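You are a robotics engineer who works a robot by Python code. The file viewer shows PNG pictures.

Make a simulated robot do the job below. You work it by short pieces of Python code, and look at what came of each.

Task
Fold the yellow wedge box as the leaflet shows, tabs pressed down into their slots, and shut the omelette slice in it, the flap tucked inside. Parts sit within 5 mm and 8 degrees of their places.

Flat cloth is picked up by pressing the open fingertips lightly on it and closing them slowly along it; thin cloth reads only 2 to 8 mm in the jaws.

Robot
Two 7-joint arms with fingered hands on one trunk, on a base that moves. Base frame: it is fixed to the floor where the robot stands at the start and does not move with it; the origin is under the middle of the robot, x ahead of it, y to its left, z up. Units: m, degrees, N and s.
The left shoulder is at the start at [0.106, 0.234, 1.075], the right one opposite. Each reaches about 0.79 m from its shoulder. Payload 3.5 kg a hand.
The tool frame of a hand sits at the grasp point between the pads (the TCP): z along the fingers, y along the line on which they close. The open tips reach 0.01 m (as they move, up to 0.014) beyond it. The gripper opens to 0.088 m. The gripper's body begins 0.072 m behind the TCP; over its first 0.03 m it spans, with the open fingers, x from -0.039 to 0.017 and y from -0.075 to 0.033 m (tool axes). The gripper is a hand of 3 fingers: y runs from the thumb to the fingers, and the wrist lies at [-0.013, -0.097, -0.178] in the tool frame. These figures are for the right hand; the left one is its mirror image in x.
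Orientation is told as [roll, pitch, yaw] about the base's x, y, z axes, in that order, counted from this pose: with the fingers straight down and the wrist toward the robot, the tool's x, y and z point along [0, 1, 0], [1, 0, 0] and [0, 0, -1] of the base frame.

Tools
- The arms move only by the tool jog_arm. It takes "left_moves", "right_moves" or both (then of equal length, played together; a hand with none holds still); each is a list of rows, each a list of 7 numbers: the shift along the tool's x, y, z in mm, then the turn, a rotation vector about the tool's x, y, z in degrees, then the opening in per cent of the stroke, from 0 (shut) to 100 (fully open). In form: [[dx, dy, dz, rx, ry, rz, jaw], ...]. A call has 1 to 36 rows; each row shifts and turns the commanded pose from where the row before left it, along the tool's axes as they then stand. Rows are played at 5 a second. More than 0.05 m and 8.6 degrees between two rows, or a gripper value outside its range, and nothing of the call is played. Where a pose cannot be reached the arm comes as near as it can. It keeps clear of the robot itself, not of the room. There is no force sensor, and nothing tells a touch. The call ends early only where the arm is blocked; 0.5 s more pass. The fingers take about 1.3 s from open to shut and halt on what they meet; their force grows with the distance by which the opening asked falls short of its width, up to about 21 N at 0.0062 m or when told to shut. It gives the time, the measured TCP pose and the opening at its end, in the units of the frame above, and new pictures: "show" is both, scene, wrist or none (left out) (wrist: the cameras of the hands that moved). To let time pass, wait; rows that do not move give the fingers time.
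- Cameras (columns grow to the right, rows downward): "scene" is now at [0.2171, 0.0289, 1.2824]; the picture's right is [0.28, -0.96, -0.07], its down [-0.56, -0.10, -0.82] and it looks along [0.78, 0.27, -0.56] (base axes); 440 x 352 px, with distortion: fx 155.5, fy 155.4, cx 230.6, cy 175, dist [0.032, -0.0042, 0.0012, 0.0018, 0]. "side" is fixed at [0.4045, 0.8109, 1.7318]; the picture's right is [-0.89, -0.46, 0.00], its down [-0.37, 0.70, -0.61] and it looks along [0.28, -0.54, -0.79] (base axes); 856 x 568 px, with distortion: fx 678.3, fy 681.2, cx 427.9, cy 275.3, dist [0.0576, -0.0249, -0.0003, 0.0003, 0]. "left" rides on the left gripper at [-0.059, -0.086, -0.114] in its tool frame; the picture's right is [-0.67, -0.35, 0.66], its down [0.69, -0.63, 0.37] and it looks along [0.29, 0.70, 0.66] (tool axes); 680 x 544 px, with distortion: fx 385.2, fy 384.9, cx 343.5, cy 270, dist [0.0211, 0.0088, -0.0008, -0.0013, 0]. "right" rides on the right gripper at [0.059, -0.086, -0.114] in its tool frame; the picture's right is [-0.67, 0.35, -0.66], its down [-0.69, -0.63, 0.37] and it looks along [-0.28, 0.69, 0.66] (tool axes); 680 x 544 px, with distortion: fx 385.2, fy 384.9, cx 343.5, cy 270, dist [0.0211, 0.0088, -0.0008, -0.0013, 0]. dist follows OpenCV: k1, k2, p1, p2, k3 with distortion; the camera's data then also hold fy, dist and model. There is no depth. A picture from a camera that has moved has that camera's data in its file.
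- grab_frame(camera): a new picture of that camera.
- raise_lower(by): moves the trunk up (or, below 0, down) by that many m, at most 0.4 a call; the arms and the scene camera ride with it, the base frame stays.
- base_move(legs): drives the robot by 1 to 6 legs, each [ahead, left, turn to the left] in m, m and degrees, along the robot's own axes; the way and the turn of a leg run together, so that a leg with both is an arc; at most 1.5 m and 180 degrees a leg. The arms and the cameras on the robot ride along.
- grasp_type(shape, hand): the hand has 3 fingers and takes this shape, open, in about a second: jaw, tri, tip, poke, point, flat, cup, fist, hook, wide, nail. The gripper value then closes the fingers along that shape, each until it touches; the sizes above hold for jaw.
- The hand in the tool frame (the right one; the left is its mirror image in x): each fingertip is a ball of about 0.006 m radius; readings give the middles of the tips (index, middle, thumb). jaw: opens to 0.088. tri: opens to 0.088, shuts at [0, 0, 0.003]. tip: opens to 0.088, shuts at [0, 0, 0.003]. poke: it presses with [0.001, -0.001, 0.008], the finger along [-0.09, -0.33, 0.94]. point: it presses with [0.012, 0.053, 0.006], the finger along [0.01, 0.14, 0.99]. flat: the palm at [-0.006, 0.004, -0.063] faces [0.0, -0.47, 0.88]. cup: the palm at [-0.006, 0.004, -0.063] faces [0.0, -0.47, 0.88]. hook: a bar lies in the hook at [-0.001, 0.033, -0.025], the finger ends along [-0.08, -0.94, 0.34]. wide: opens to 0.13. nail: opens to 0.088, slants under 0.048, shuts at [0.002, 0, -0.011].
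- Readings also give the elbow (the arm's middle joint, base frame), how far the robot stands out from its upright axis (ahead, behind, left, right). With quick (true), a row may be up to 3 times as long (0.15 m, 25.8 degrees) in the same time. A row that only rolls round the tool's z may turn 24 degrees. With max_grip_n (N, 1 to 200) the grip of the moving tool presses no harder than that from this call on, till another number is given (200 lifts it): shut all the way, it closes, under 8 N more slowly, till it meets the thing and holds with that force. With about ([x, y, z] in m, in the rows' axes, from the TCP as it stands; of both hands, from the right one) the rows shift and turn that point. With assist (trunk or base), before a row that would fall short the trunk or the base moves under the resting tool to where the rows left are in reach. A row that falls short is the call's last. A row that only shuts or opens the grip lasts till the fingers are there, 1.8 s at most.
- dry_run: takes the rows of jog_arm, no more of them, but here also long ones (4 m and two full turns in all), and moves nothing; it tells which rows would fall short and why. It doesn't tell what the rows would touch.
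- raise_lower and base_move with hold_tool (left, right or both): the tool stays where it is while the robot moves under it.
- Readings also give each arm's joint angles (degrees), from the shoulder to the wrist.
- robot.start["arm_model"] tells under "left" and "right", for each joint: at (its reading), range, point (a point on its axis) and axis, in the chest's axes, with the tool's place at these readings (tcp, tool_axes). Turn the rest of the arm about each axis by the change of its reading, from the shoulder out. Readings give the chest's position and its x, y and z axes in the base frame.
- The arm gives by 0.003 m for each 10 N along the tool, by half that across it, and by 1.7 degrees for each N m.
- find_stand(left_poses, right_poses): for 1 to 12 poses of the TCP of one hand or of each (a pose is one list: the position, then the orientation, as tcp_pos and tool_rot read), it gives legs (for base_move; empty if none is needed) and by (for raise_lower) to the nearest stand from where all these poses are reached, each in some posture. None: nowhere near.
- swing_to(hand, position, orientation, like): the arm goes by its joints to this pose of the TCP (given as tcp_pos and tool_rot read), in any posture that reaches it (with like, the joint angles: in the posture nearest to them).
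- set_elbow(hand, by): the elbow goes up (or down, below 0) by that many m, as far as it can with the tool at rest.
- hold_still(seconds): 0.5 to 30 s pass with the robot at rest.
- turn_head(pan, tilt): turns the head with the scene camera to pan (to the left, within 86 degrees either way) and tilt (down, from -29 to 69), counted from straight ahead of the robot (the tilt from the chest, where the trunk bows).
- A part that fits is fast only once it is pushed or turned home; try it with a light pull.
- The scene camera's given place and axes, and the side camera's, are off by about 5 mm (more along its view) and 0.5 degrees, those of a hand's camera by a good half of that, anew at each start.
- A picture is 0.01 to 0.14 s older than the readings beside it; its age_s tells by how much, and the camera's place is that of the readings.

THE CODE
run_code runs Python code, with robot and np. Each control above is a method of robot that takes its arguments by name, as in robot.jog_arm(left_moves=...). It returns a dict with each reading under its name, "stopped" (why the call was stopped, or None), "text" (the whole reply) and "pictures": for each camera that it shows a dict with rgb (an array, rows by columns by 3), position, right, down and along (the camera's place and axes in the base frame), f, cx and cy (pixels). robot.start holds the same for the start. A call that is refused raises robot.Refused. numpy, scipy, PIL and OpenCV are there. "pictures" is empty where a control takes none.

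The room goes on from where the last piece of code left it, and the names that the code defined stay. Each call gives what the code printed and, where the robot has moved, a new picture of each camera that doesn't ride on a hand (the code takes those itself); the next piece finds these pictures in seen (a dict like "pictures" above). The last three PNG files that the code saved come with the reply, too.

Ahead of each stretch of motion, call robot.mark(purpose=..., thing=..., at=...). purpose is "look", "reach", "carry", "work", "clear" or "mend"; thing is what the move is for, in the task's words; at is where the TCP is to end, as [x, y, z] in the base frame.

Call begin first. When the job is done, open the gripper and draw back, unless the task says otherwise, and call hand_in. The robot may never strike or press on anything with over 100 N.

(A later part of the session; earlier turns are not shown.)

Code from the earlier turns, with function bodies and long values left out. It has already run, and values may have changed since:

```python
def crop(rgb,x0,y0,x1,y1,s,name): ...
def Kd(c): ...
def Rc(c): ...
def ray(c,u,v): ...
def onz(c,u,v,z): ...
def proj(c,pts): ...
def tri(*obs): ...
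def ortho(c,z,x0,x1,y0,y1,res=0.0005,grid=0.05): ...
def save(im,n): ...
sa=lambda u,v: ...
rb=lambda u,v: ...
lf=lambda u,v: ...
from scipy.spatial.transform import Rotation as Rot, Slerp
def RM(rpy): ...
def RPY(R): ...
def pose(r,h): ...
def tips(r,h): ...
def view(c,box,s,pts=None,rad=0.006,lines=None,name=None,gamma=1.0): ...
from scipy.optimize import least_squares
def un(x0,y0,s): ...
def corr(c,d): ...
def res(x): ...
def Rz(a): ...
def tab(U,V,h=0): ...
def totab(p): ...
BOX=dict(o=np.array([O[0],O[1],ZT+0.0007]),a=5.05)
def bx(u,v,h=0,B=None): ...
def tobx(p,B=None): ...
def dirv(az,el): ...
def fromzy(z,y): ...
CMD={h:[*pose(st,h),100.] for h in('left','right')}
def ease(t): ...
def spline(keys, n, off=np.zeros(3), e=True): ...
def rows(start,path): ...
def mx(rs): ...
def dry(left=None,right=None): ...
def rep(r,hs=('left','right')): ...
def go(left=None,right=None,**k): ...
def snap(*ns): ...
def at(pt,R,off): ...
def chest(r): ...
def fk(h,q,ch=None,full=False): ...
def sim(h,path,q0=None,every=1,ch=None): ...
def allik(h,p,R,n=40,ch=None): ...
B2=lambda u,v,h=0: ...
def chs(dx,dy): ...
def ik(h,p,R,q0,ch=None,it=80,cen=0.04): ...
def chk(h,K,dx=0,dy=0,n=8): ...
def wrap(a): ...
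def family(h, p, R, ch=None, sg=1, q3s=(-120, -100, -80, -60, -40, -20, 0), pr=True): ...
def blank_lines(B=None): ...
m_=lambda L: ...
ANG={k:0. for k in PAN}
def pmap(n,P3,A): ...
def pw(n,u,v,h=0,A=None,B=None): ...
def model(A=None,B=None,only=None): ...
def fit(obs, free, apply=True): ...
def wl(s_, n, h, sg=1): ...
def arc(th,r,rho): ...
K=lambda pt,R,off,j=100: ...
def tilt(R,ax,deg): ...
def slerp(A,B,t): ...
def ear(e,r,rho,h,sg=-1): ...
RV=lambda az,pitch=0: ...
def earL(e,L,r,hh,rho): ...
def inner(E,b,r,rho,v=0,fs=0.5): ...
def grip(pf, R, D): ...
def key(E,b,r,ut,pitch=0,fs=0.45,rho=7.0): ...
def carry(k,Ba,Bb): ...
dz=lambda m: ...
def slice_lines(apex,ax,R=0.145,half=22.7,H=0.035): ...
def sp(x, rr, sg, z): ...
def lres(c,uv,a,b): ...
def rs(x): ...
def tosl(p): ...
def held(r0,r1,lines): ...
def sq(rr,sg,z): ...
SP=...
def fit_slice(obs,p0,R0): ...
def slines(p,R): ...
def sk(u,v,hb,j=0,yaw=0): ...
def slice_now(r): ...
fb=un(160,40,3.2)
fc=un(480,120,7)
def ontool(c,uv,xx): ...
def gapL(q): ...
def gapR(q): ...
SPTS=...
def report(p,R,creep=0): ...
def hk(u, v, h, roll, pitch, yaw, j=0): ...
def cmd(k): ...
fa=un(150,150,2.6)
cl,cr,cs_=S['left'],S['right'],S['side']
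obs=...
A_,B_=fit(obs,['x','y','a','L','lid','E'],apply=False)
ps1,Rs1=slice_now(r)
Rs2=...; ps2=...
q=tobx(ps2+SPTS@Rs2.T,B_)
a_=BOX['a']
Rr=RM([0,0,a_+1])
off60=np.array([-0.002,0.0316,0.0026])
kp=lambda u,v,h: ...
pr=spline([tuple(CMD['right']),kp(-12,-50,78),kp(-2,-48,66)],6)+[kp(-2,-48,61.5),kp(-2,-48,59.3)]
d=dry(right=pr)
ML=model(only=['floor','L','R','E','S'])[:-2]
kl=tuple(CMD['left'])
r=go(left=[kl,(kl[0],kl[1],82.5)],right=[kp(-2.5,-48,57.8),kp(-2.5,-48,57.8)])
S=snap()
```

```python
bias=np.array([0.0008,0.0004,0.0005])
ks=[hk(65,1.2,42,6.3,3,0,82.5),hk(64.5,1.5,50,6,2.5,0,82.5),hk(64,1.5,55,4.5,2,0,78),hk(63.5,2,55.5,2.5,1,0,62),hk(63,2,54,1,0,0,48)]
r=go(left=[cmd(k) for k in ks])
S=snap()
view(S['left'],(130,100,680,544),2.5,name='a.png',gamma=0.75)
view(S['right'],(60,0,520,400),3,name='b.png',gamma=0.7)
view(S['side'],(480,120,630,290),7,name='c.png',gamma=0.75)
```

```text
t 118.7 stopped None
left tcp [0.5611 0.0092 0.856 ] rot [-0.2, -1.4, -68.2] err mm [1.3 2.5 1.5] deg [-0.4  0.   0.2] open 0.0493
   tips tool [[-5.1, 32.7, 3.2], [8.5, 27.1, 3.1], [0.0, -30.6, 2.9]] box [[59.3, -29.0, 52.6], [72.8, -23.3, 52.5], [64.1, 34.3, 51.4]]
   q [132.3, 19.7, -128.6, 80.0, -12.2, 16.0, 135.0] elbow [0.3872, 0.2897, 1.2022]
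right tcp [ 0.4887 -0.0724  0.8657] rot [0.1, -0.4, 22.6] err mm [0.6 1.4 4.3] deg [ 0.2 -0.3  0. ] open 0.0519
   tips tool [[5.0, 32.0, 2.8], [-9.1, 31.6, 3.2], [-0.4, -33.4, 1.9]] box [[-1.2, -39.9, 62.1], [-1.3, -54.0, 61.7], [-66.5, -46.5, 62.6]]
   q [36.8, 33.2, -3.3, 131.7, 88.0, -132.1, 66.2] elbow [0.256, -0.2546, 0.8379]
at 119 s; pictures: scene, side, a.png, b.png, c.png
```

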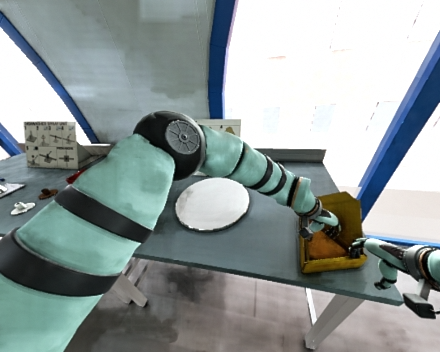

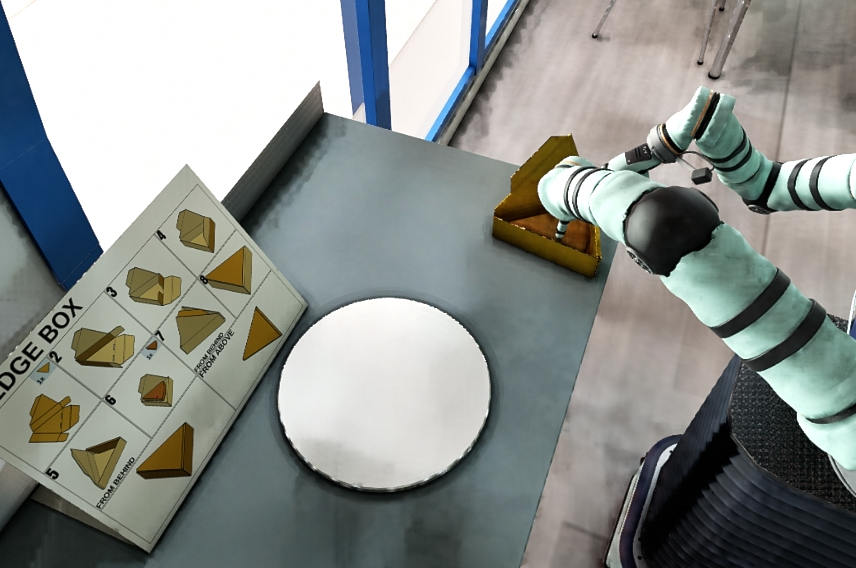

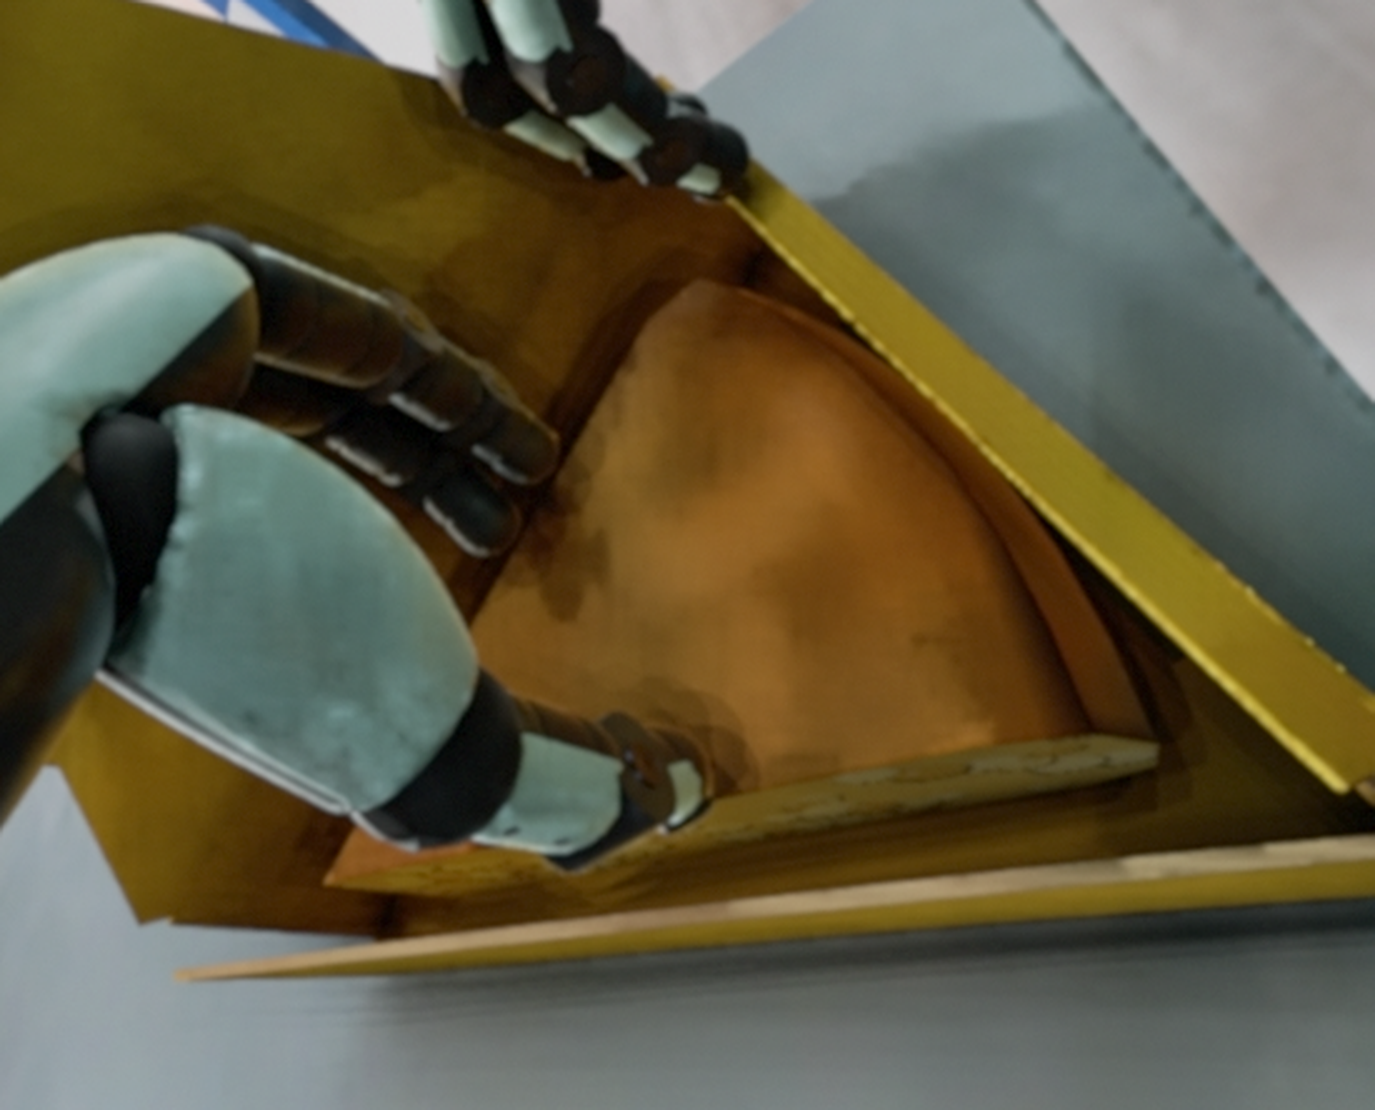

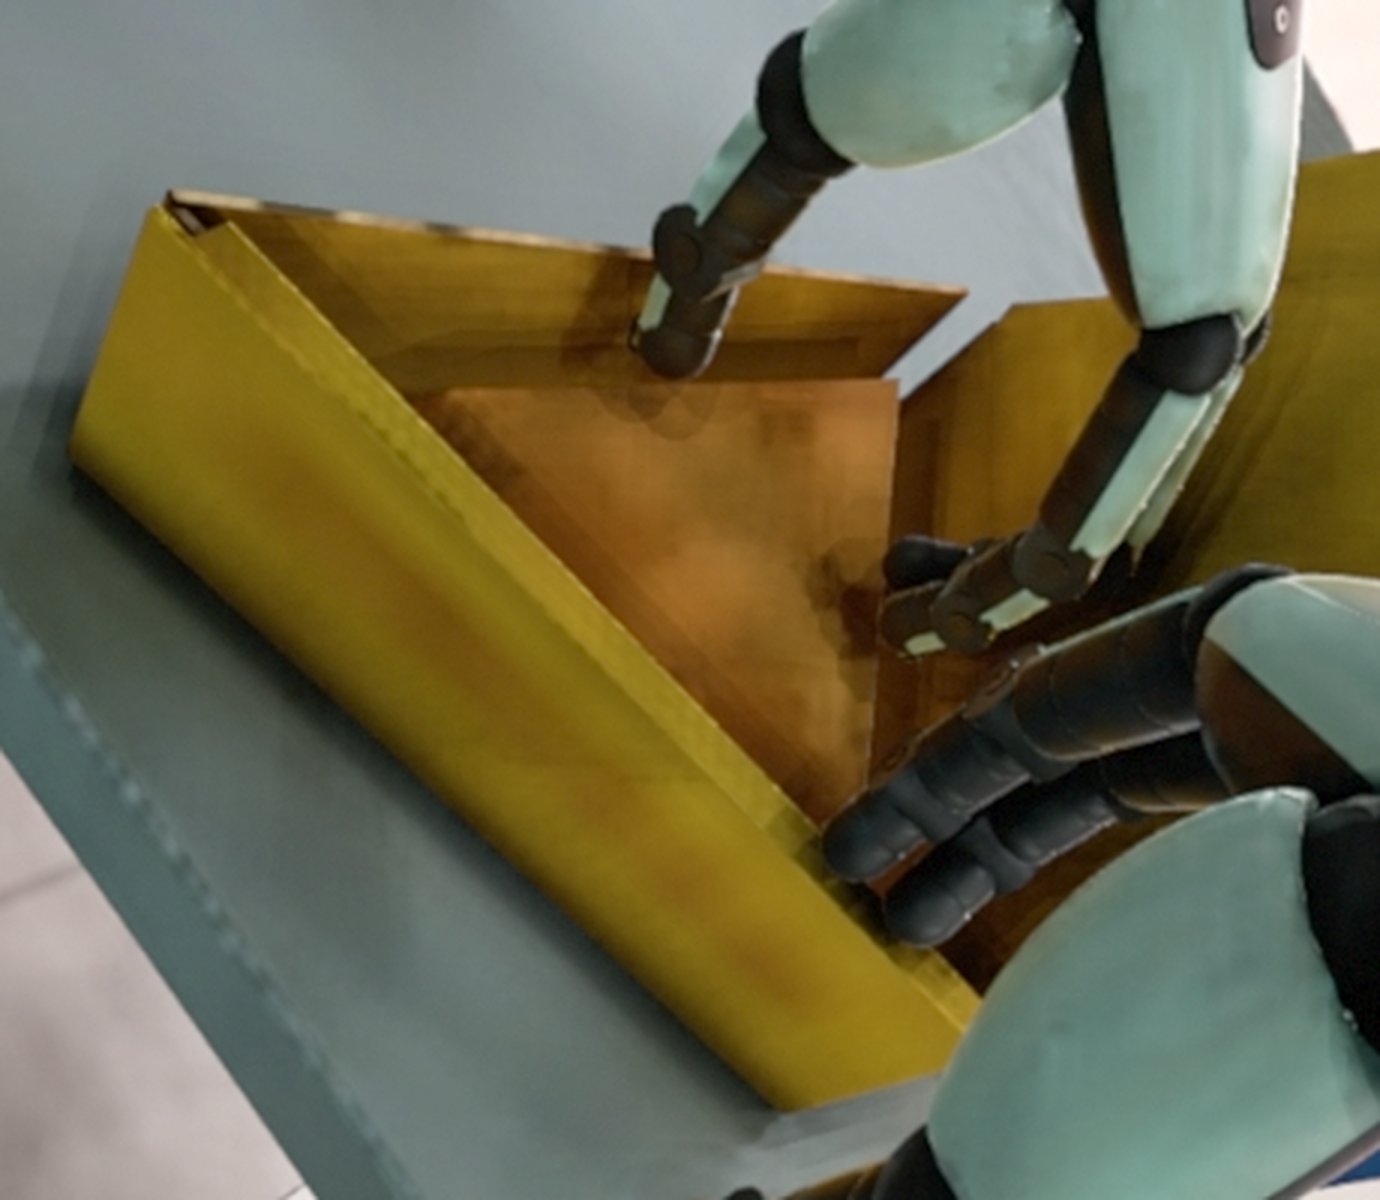

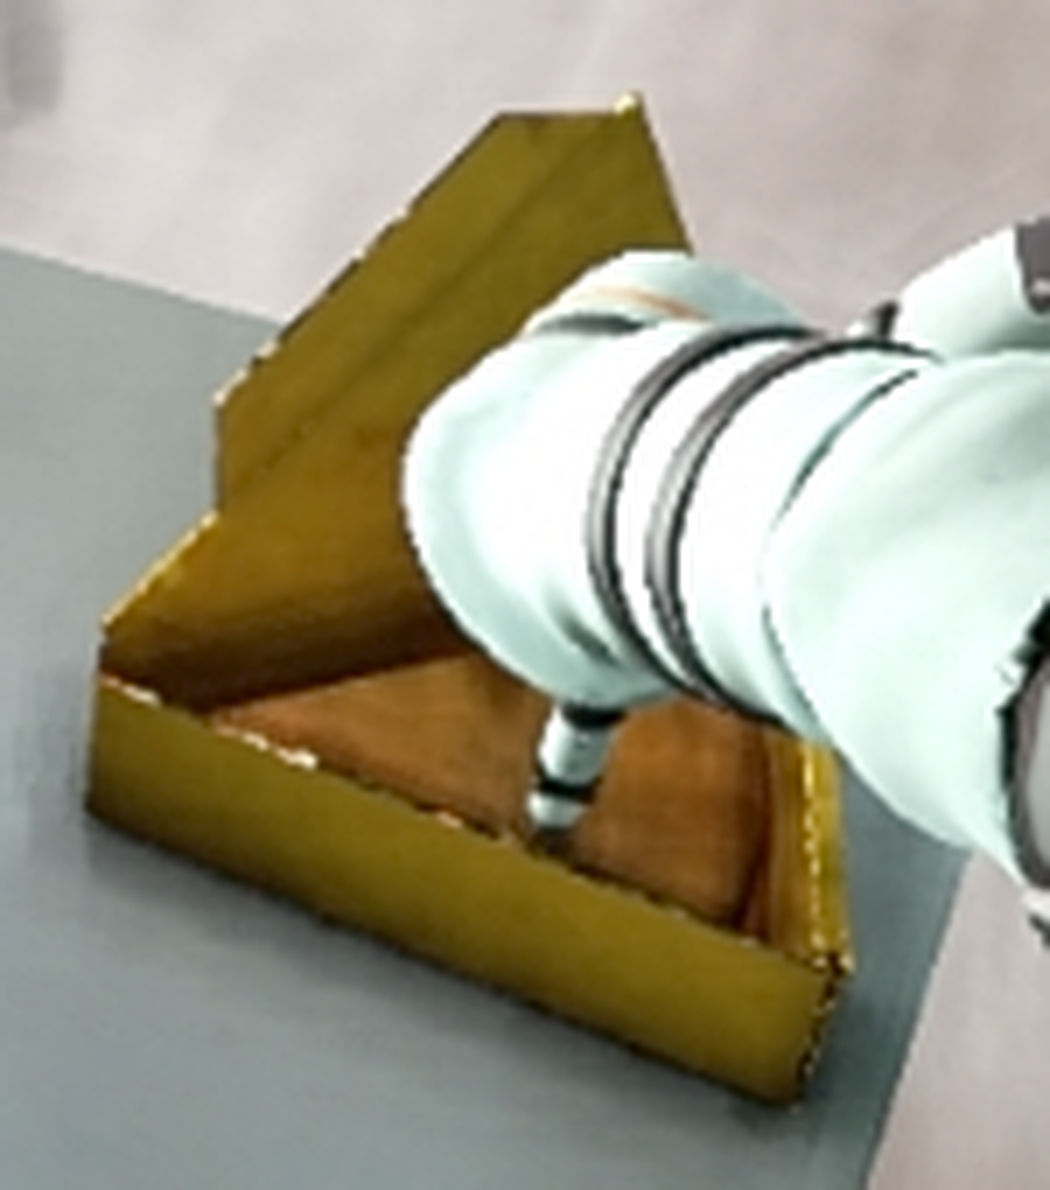

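```python
fa=un(130,100,2.5); fb=un(60,0,3); cl,cr,cs_=S['left'],S['right'],S['side']
def rel_fit(bobs,sobs,cams,x0=(150,0,0)):
    # box fixed; each camera may shift a little; slice flat on the floor
    def rs(x):
        o=[]; D={id(c):x[4+3*i:7+3*i]/1000 for i,c in enumerate(cams)}
        for c,uv,n,p in bobs:
            if np.ndim(p)==1: o+=list(proj(c,pw(n,*p)+D[id(c)])[0]-uv)
            else: o.append(lres(c,uv,pw(n,*p[0])+D[id(c)],pw(n,*p[1])+D[id(c)]))
        p0=bx(x[0],x[1],x[3]); R0=Rz(BOX['a']+x[2])
        for c,uv,k in sobs:
            if isinstance(k,str): o+=list(proj(c,p0+R0@SP[k]+D[id(c)])[0]-uv)
            else: o.append(lres(c,uv,p0+R0@SP[k[0]]+D[id(c)],p0+R0@SP[k[1]]+D[id(c)]))
        return np.r_[o,x[4:]*0.5,(x[3]-37.7)*0.5]
    so=least_squares(rs,[*x0,37.7]+[0]*(3*len(cams)),loss='soft_l1',f_scale=2); print('res',rs(so.x).round(1)); print('apex u,v,yaw,top',so.x[:4].round(1),'cam shifts',so.x[4:].round(1)); return so.x
xs=rel_fit([(cl,fa(176,976),'L',(196.2,51.8)),(cl,fa(1360,850),'L',((196.2,51.8),(21.2,129.7))),(cl,fa(1360,897),'L',((0,81.8),(175,3.8))),(cl,fa(174,917),'R',(196.8,-53)),(cl,fa(1342,790),'S',(-60.9,75.5)),(cl,fa(735,200),'S',((-60.9,75.5),(-60.9,-75.5))),
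 (cr,fb(72,450),'E',(-2,80.3)),(cr,fb(785,1106),'E',(-2,-80.3)),(cr,fb(154,208),'E',(-55.2,80.3)),(cr,fb(170,194),'L',(21.2,129.7)),(cr,fb(966,291),'L',(196.2,51.8)),(cr,fb(998,320),'R',(196.8,-53)),
 (cs_,fc(90,808),'floor',(175,3.8)),(cs_,fc(795,1103),'floor',(0,81.8)),(cs_,fc(102,675),'L',(196.2,51.8))],
 [(cl,fa(324,882),'at'),(cl,fa(700,277),'rc'),(cl,fa(1092,733),'lc'),(cl,fa(1158,743),'lm'),(cl,fa(600,395),('at','rs')),(cr,fb(899,379),'at'),(cr,fb(450,389),('at','ls')),(cr,fb(867,770),('at','rs')),(cs_,fc(212,712),'at')],[cl,cr,cs_])
```

```text
res [ 0.3  0.1 -1.1  0.5 -1.9  7.6  0.6 -4.1  0.9  1.   1.1  1.4  0.2 -0.2  1.2 -0.7 -0.1  0.9  0.  -2.2 -2.5 -0.4  0.4 -0.7  0.2  0.2 -0.1  0.8 -0.7 -0.7  0.4
 -0.4 -0.6 -0.3 -0.1 -2.1  0.5 -1.1 -1.2 -0.9  1.  -0.2  1.1 -0.  -1.2 -0.2 -0.6 -0.4  0.1 -0.2  0.3  0.7]
apex u,v,yaw,top [145.1   1.4  -0.4  39.1] cam shifts [ 2.1 -0.  -2.3 -0.4 -1.1 -0.8  0.2 -0.4  0.5]
at 119 s; pictures: none, as the robot has not moved
```

```python
bias=np.array([0.0011,0.0012,0.0013])
ks=[hk(58,2,53,0,0,0,33),hk(53.5,1.5,49.5,0,0,0,22),hk(52.5,1.5,46,0,0,0,22),hk(54,1.3,45.8,0,0,0,22),hk(58,0.9,45.8,0,0,0,22),hk(62.5,0.5,45.8,0,0,0,22)]
robot.mark(purpose='carry',thing='omelette slice',at=[float(v) for v in ks[-1][0]])
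r=go(left=[cmd(k) for k in ks])
S=snap()
view(S['left'],(130,100,680,544),2.5,name='a.png',gamma=0.75)
view(S['right'],(60,0,520,400),3,name='b.png',gamma=0.7)
view(S['side'],(480,120,630,290),7,name='c.png',gamma=0.75)
```

```text
t 120.4 stopped None
left tcp [0.5604 0.0036 0.8479] rot [-0.1, -0.3, -68.2] err mm [ 0.8 -0.7  2.4] deg [-0.3 -0.   0.2] open 0.0193
   tips tool [[-4.7, 17.0, 2.7], [9.9, 16.2, 3.4], [0.1, -15.4, 2.7]] box [[56.9, -18.2, 44.3], [71.5, -17.3, 43.6], [61.6, 14.2, 44.1]]
   q [131.9, 17.8, -129.4, 78.5, -12.0, 16.8, 135.2] elbow [0.3874, 0.2812, 1.1961]
right tcp [ 0.4887 -0.0723  0.8648] rot [0.0, -0.4, 22.6] err mm [0.6 1.5 3.4] deg [ 0.2 -0.4  0. ] open 0.052
   tips tool [[5.0, 32.0, 2.8], [-8.8, 32.9, 3.8], [-0.4, -33.4, 1.9]] box [[-1.1, -39.8, 61.2], [0.0, -53.6, 60.2], [-66.4, -46.4, 61.7]]
   q [36.7, 33.2, -3.2, 131.7, 88.0, -132.1, 66.2] elbow [0.2538, -0.2544, 0.8346]
at 120 s; pictures: scene, side, a.png, b.png, c.png
```

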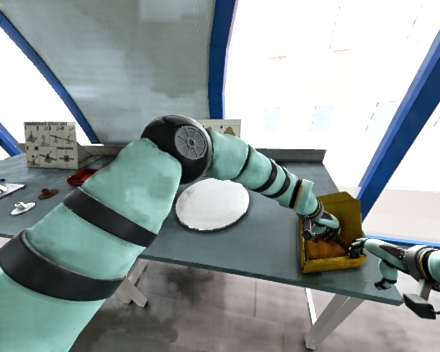

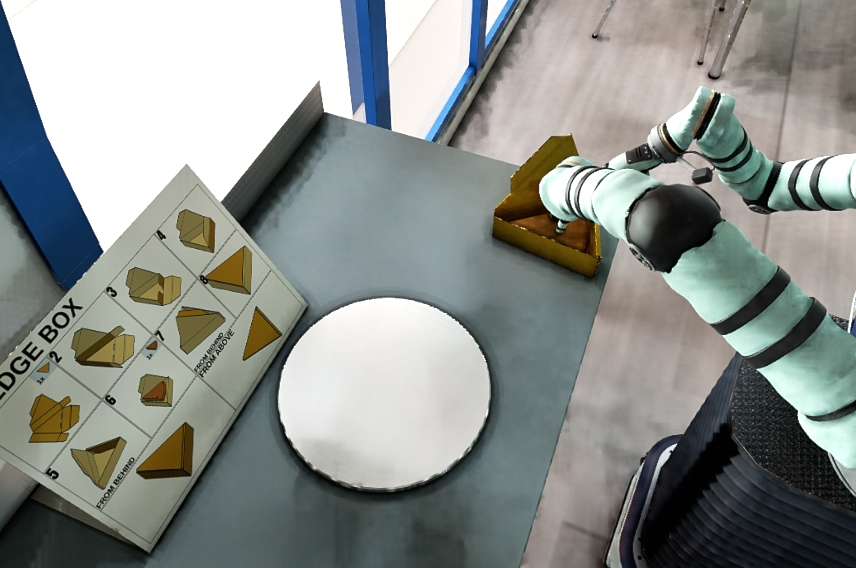

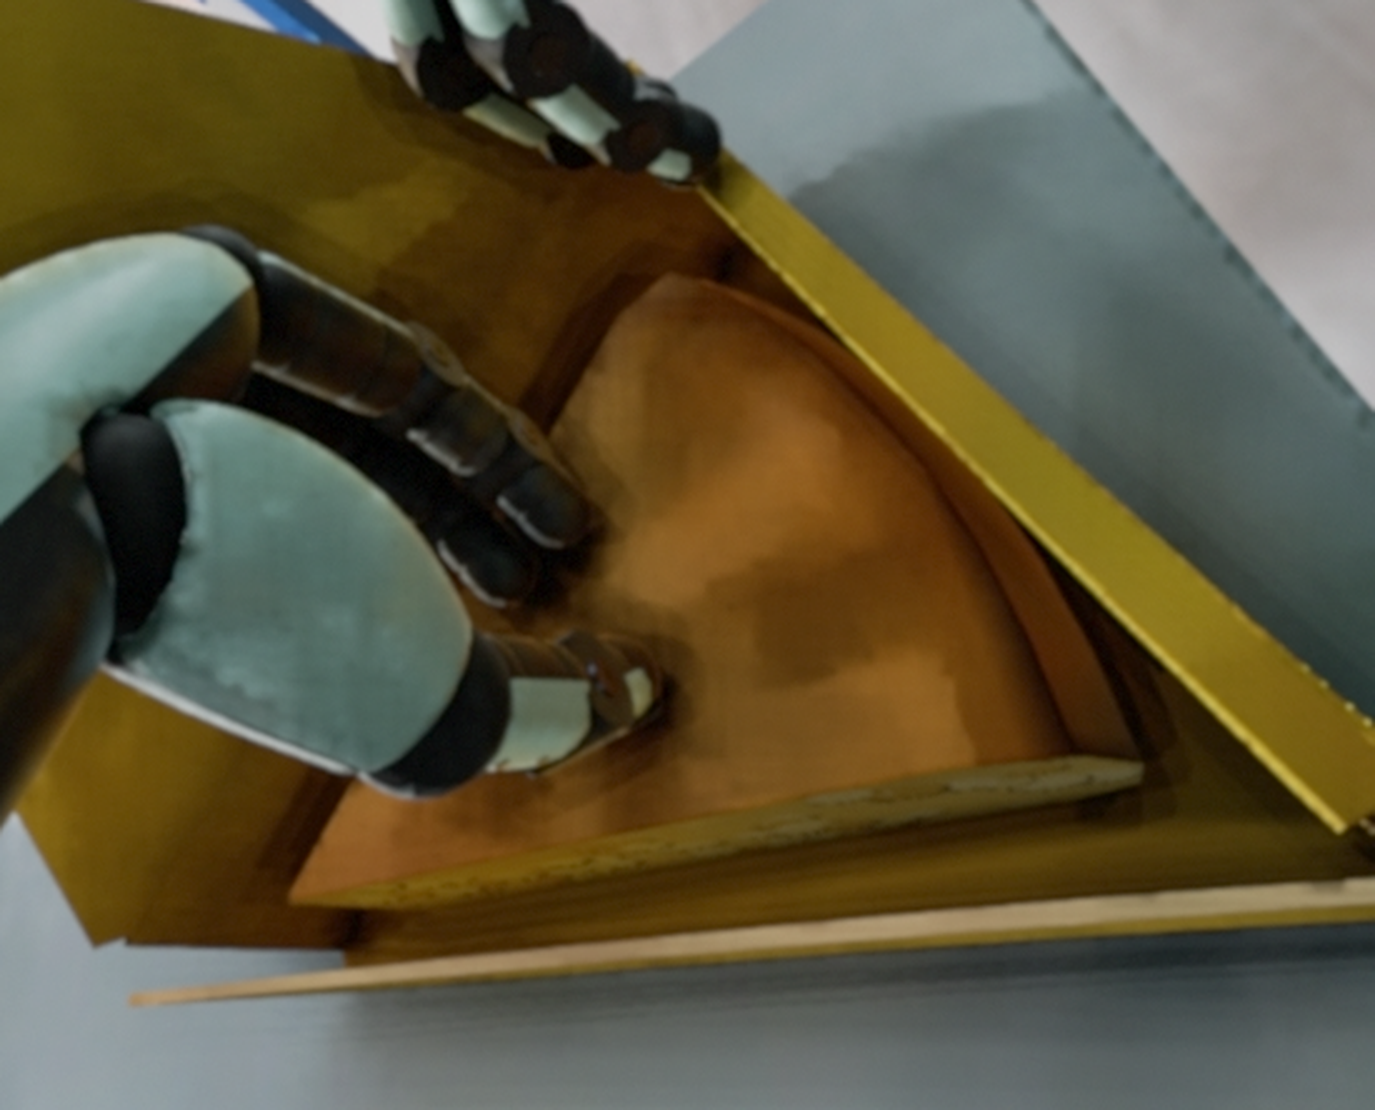

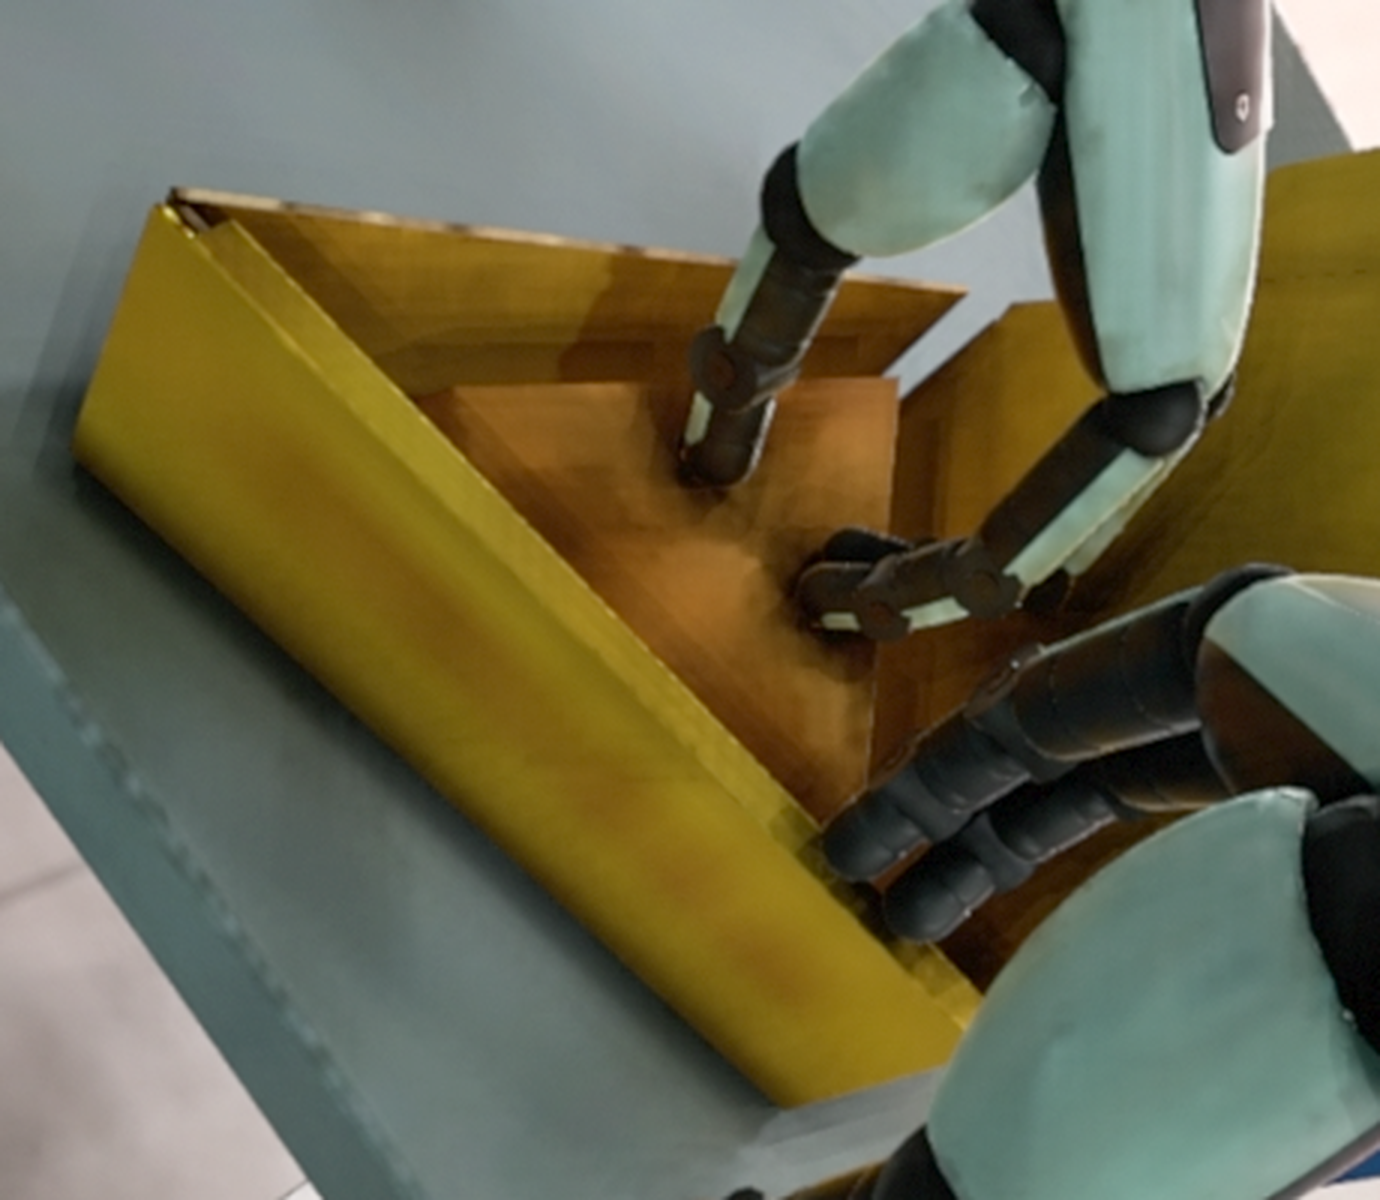

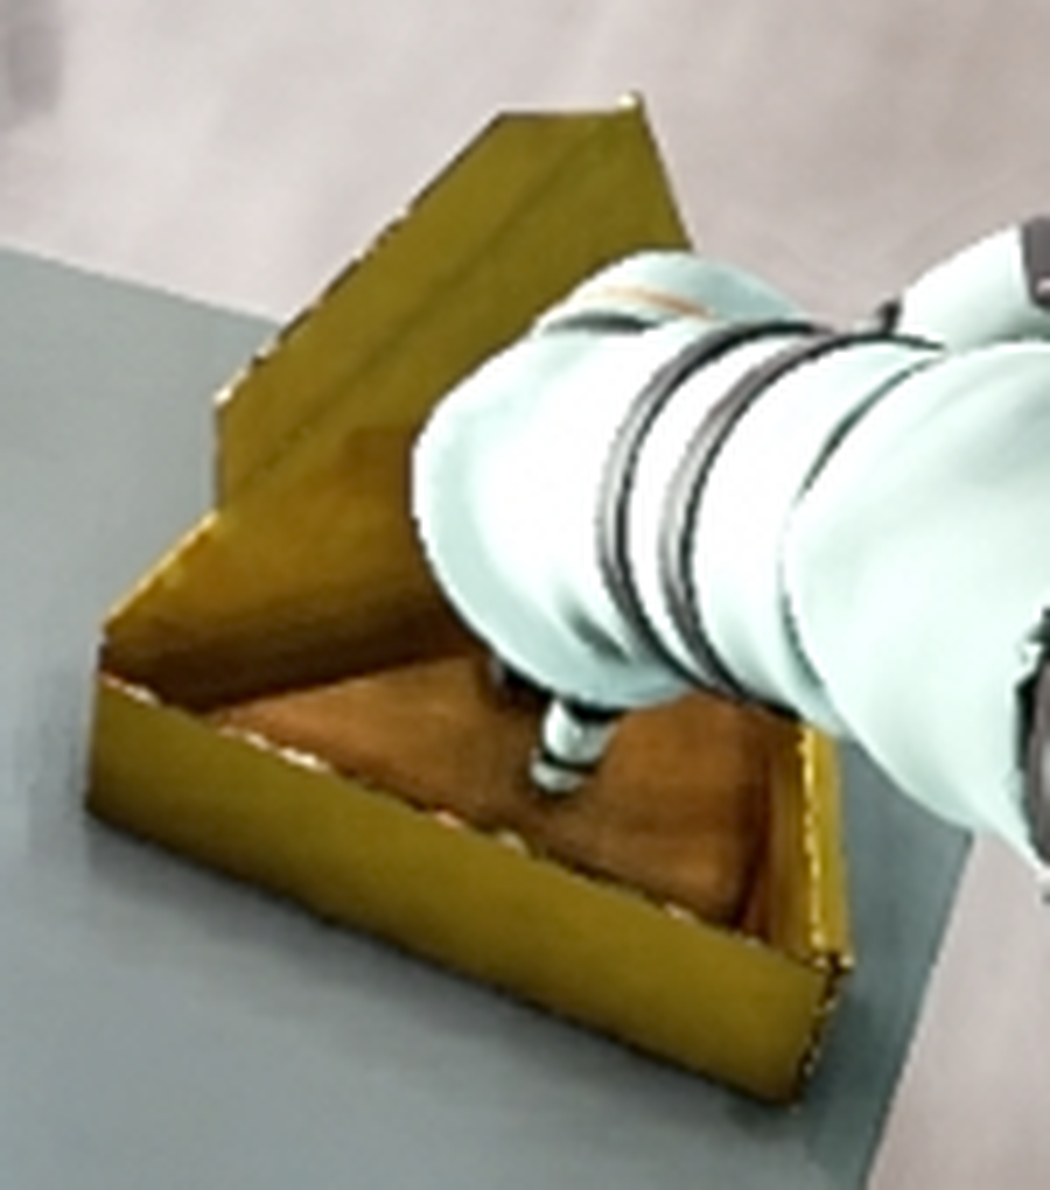

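```python
ks=[hk(62.5,0.8,42.8,0,0,0,22),hk(64.5,0.8,42.6,0,0,0,22),hk(68.5,0.8,42.6,0,0,0,22),hk(72.5,0.8,42.6,0,0,0,22)]
robot.mark(purpose='carry',thing='omelette slice',at=[float(v) for v in ks[-1][0]])
r=go(left=[cmd(k) for k in ks])
S=snap()
view(S['left'],(130,100,680,544),2.5,name='a.png',gamma=0.75)
view(S['right'],(60,0,520,400),3,name='b.png',gamma=0.7)
view(S['side'],(480,120,630,290),7,name='c.png',gamma=0.75)
```

```text
t 121.7 stopped None
left tcp [0.5711 0.0081 0.8453] rot [-0.1, -0.4, -68.2] err mm [ 2.3 -0.2  3. ] deg [-0.4 -0.1  0.2] open 0.0175
   tips tool [[-5.0, 8.7, 1.1], [8.7, 11.5, 2.4], [-0.2, -8.3, 0.3]] box [[68.2, -9.6, 43.3], [81.9, -12.4, 42.0], [72.9, 7.4, 43.9]]
   q [130.1, 18.5, -128.4, 76.4, -15.2, 18.4, 135.6] elbow [0.3917, 0.288, 1.1927]
right tcp [ 0.4897 -0.0736  0.8644] rot [0.1, -0.4, 22.6] err mm [1.6 0.2 3. ] deg [ 0.2 -0.3  0. ] open 0.0522
   tips tool [[5.0, 32.0, 2.8], [-9.1, 32.1, 2.6], [-0.4, -33.4, 1.9]] box [[-0.7, -41.4, 60.8], [-0.3, -55.5, 61.0], [-66.0, -48.0, 61.3]]
   q [36.6, 33.1, -3.1, 131.7, 88.0, -132.1, 66.0] elbow [0.2556, -0.2582, 0.8371]
at 122 s; pictures: scene, side, a.png, b.png, c.png
```

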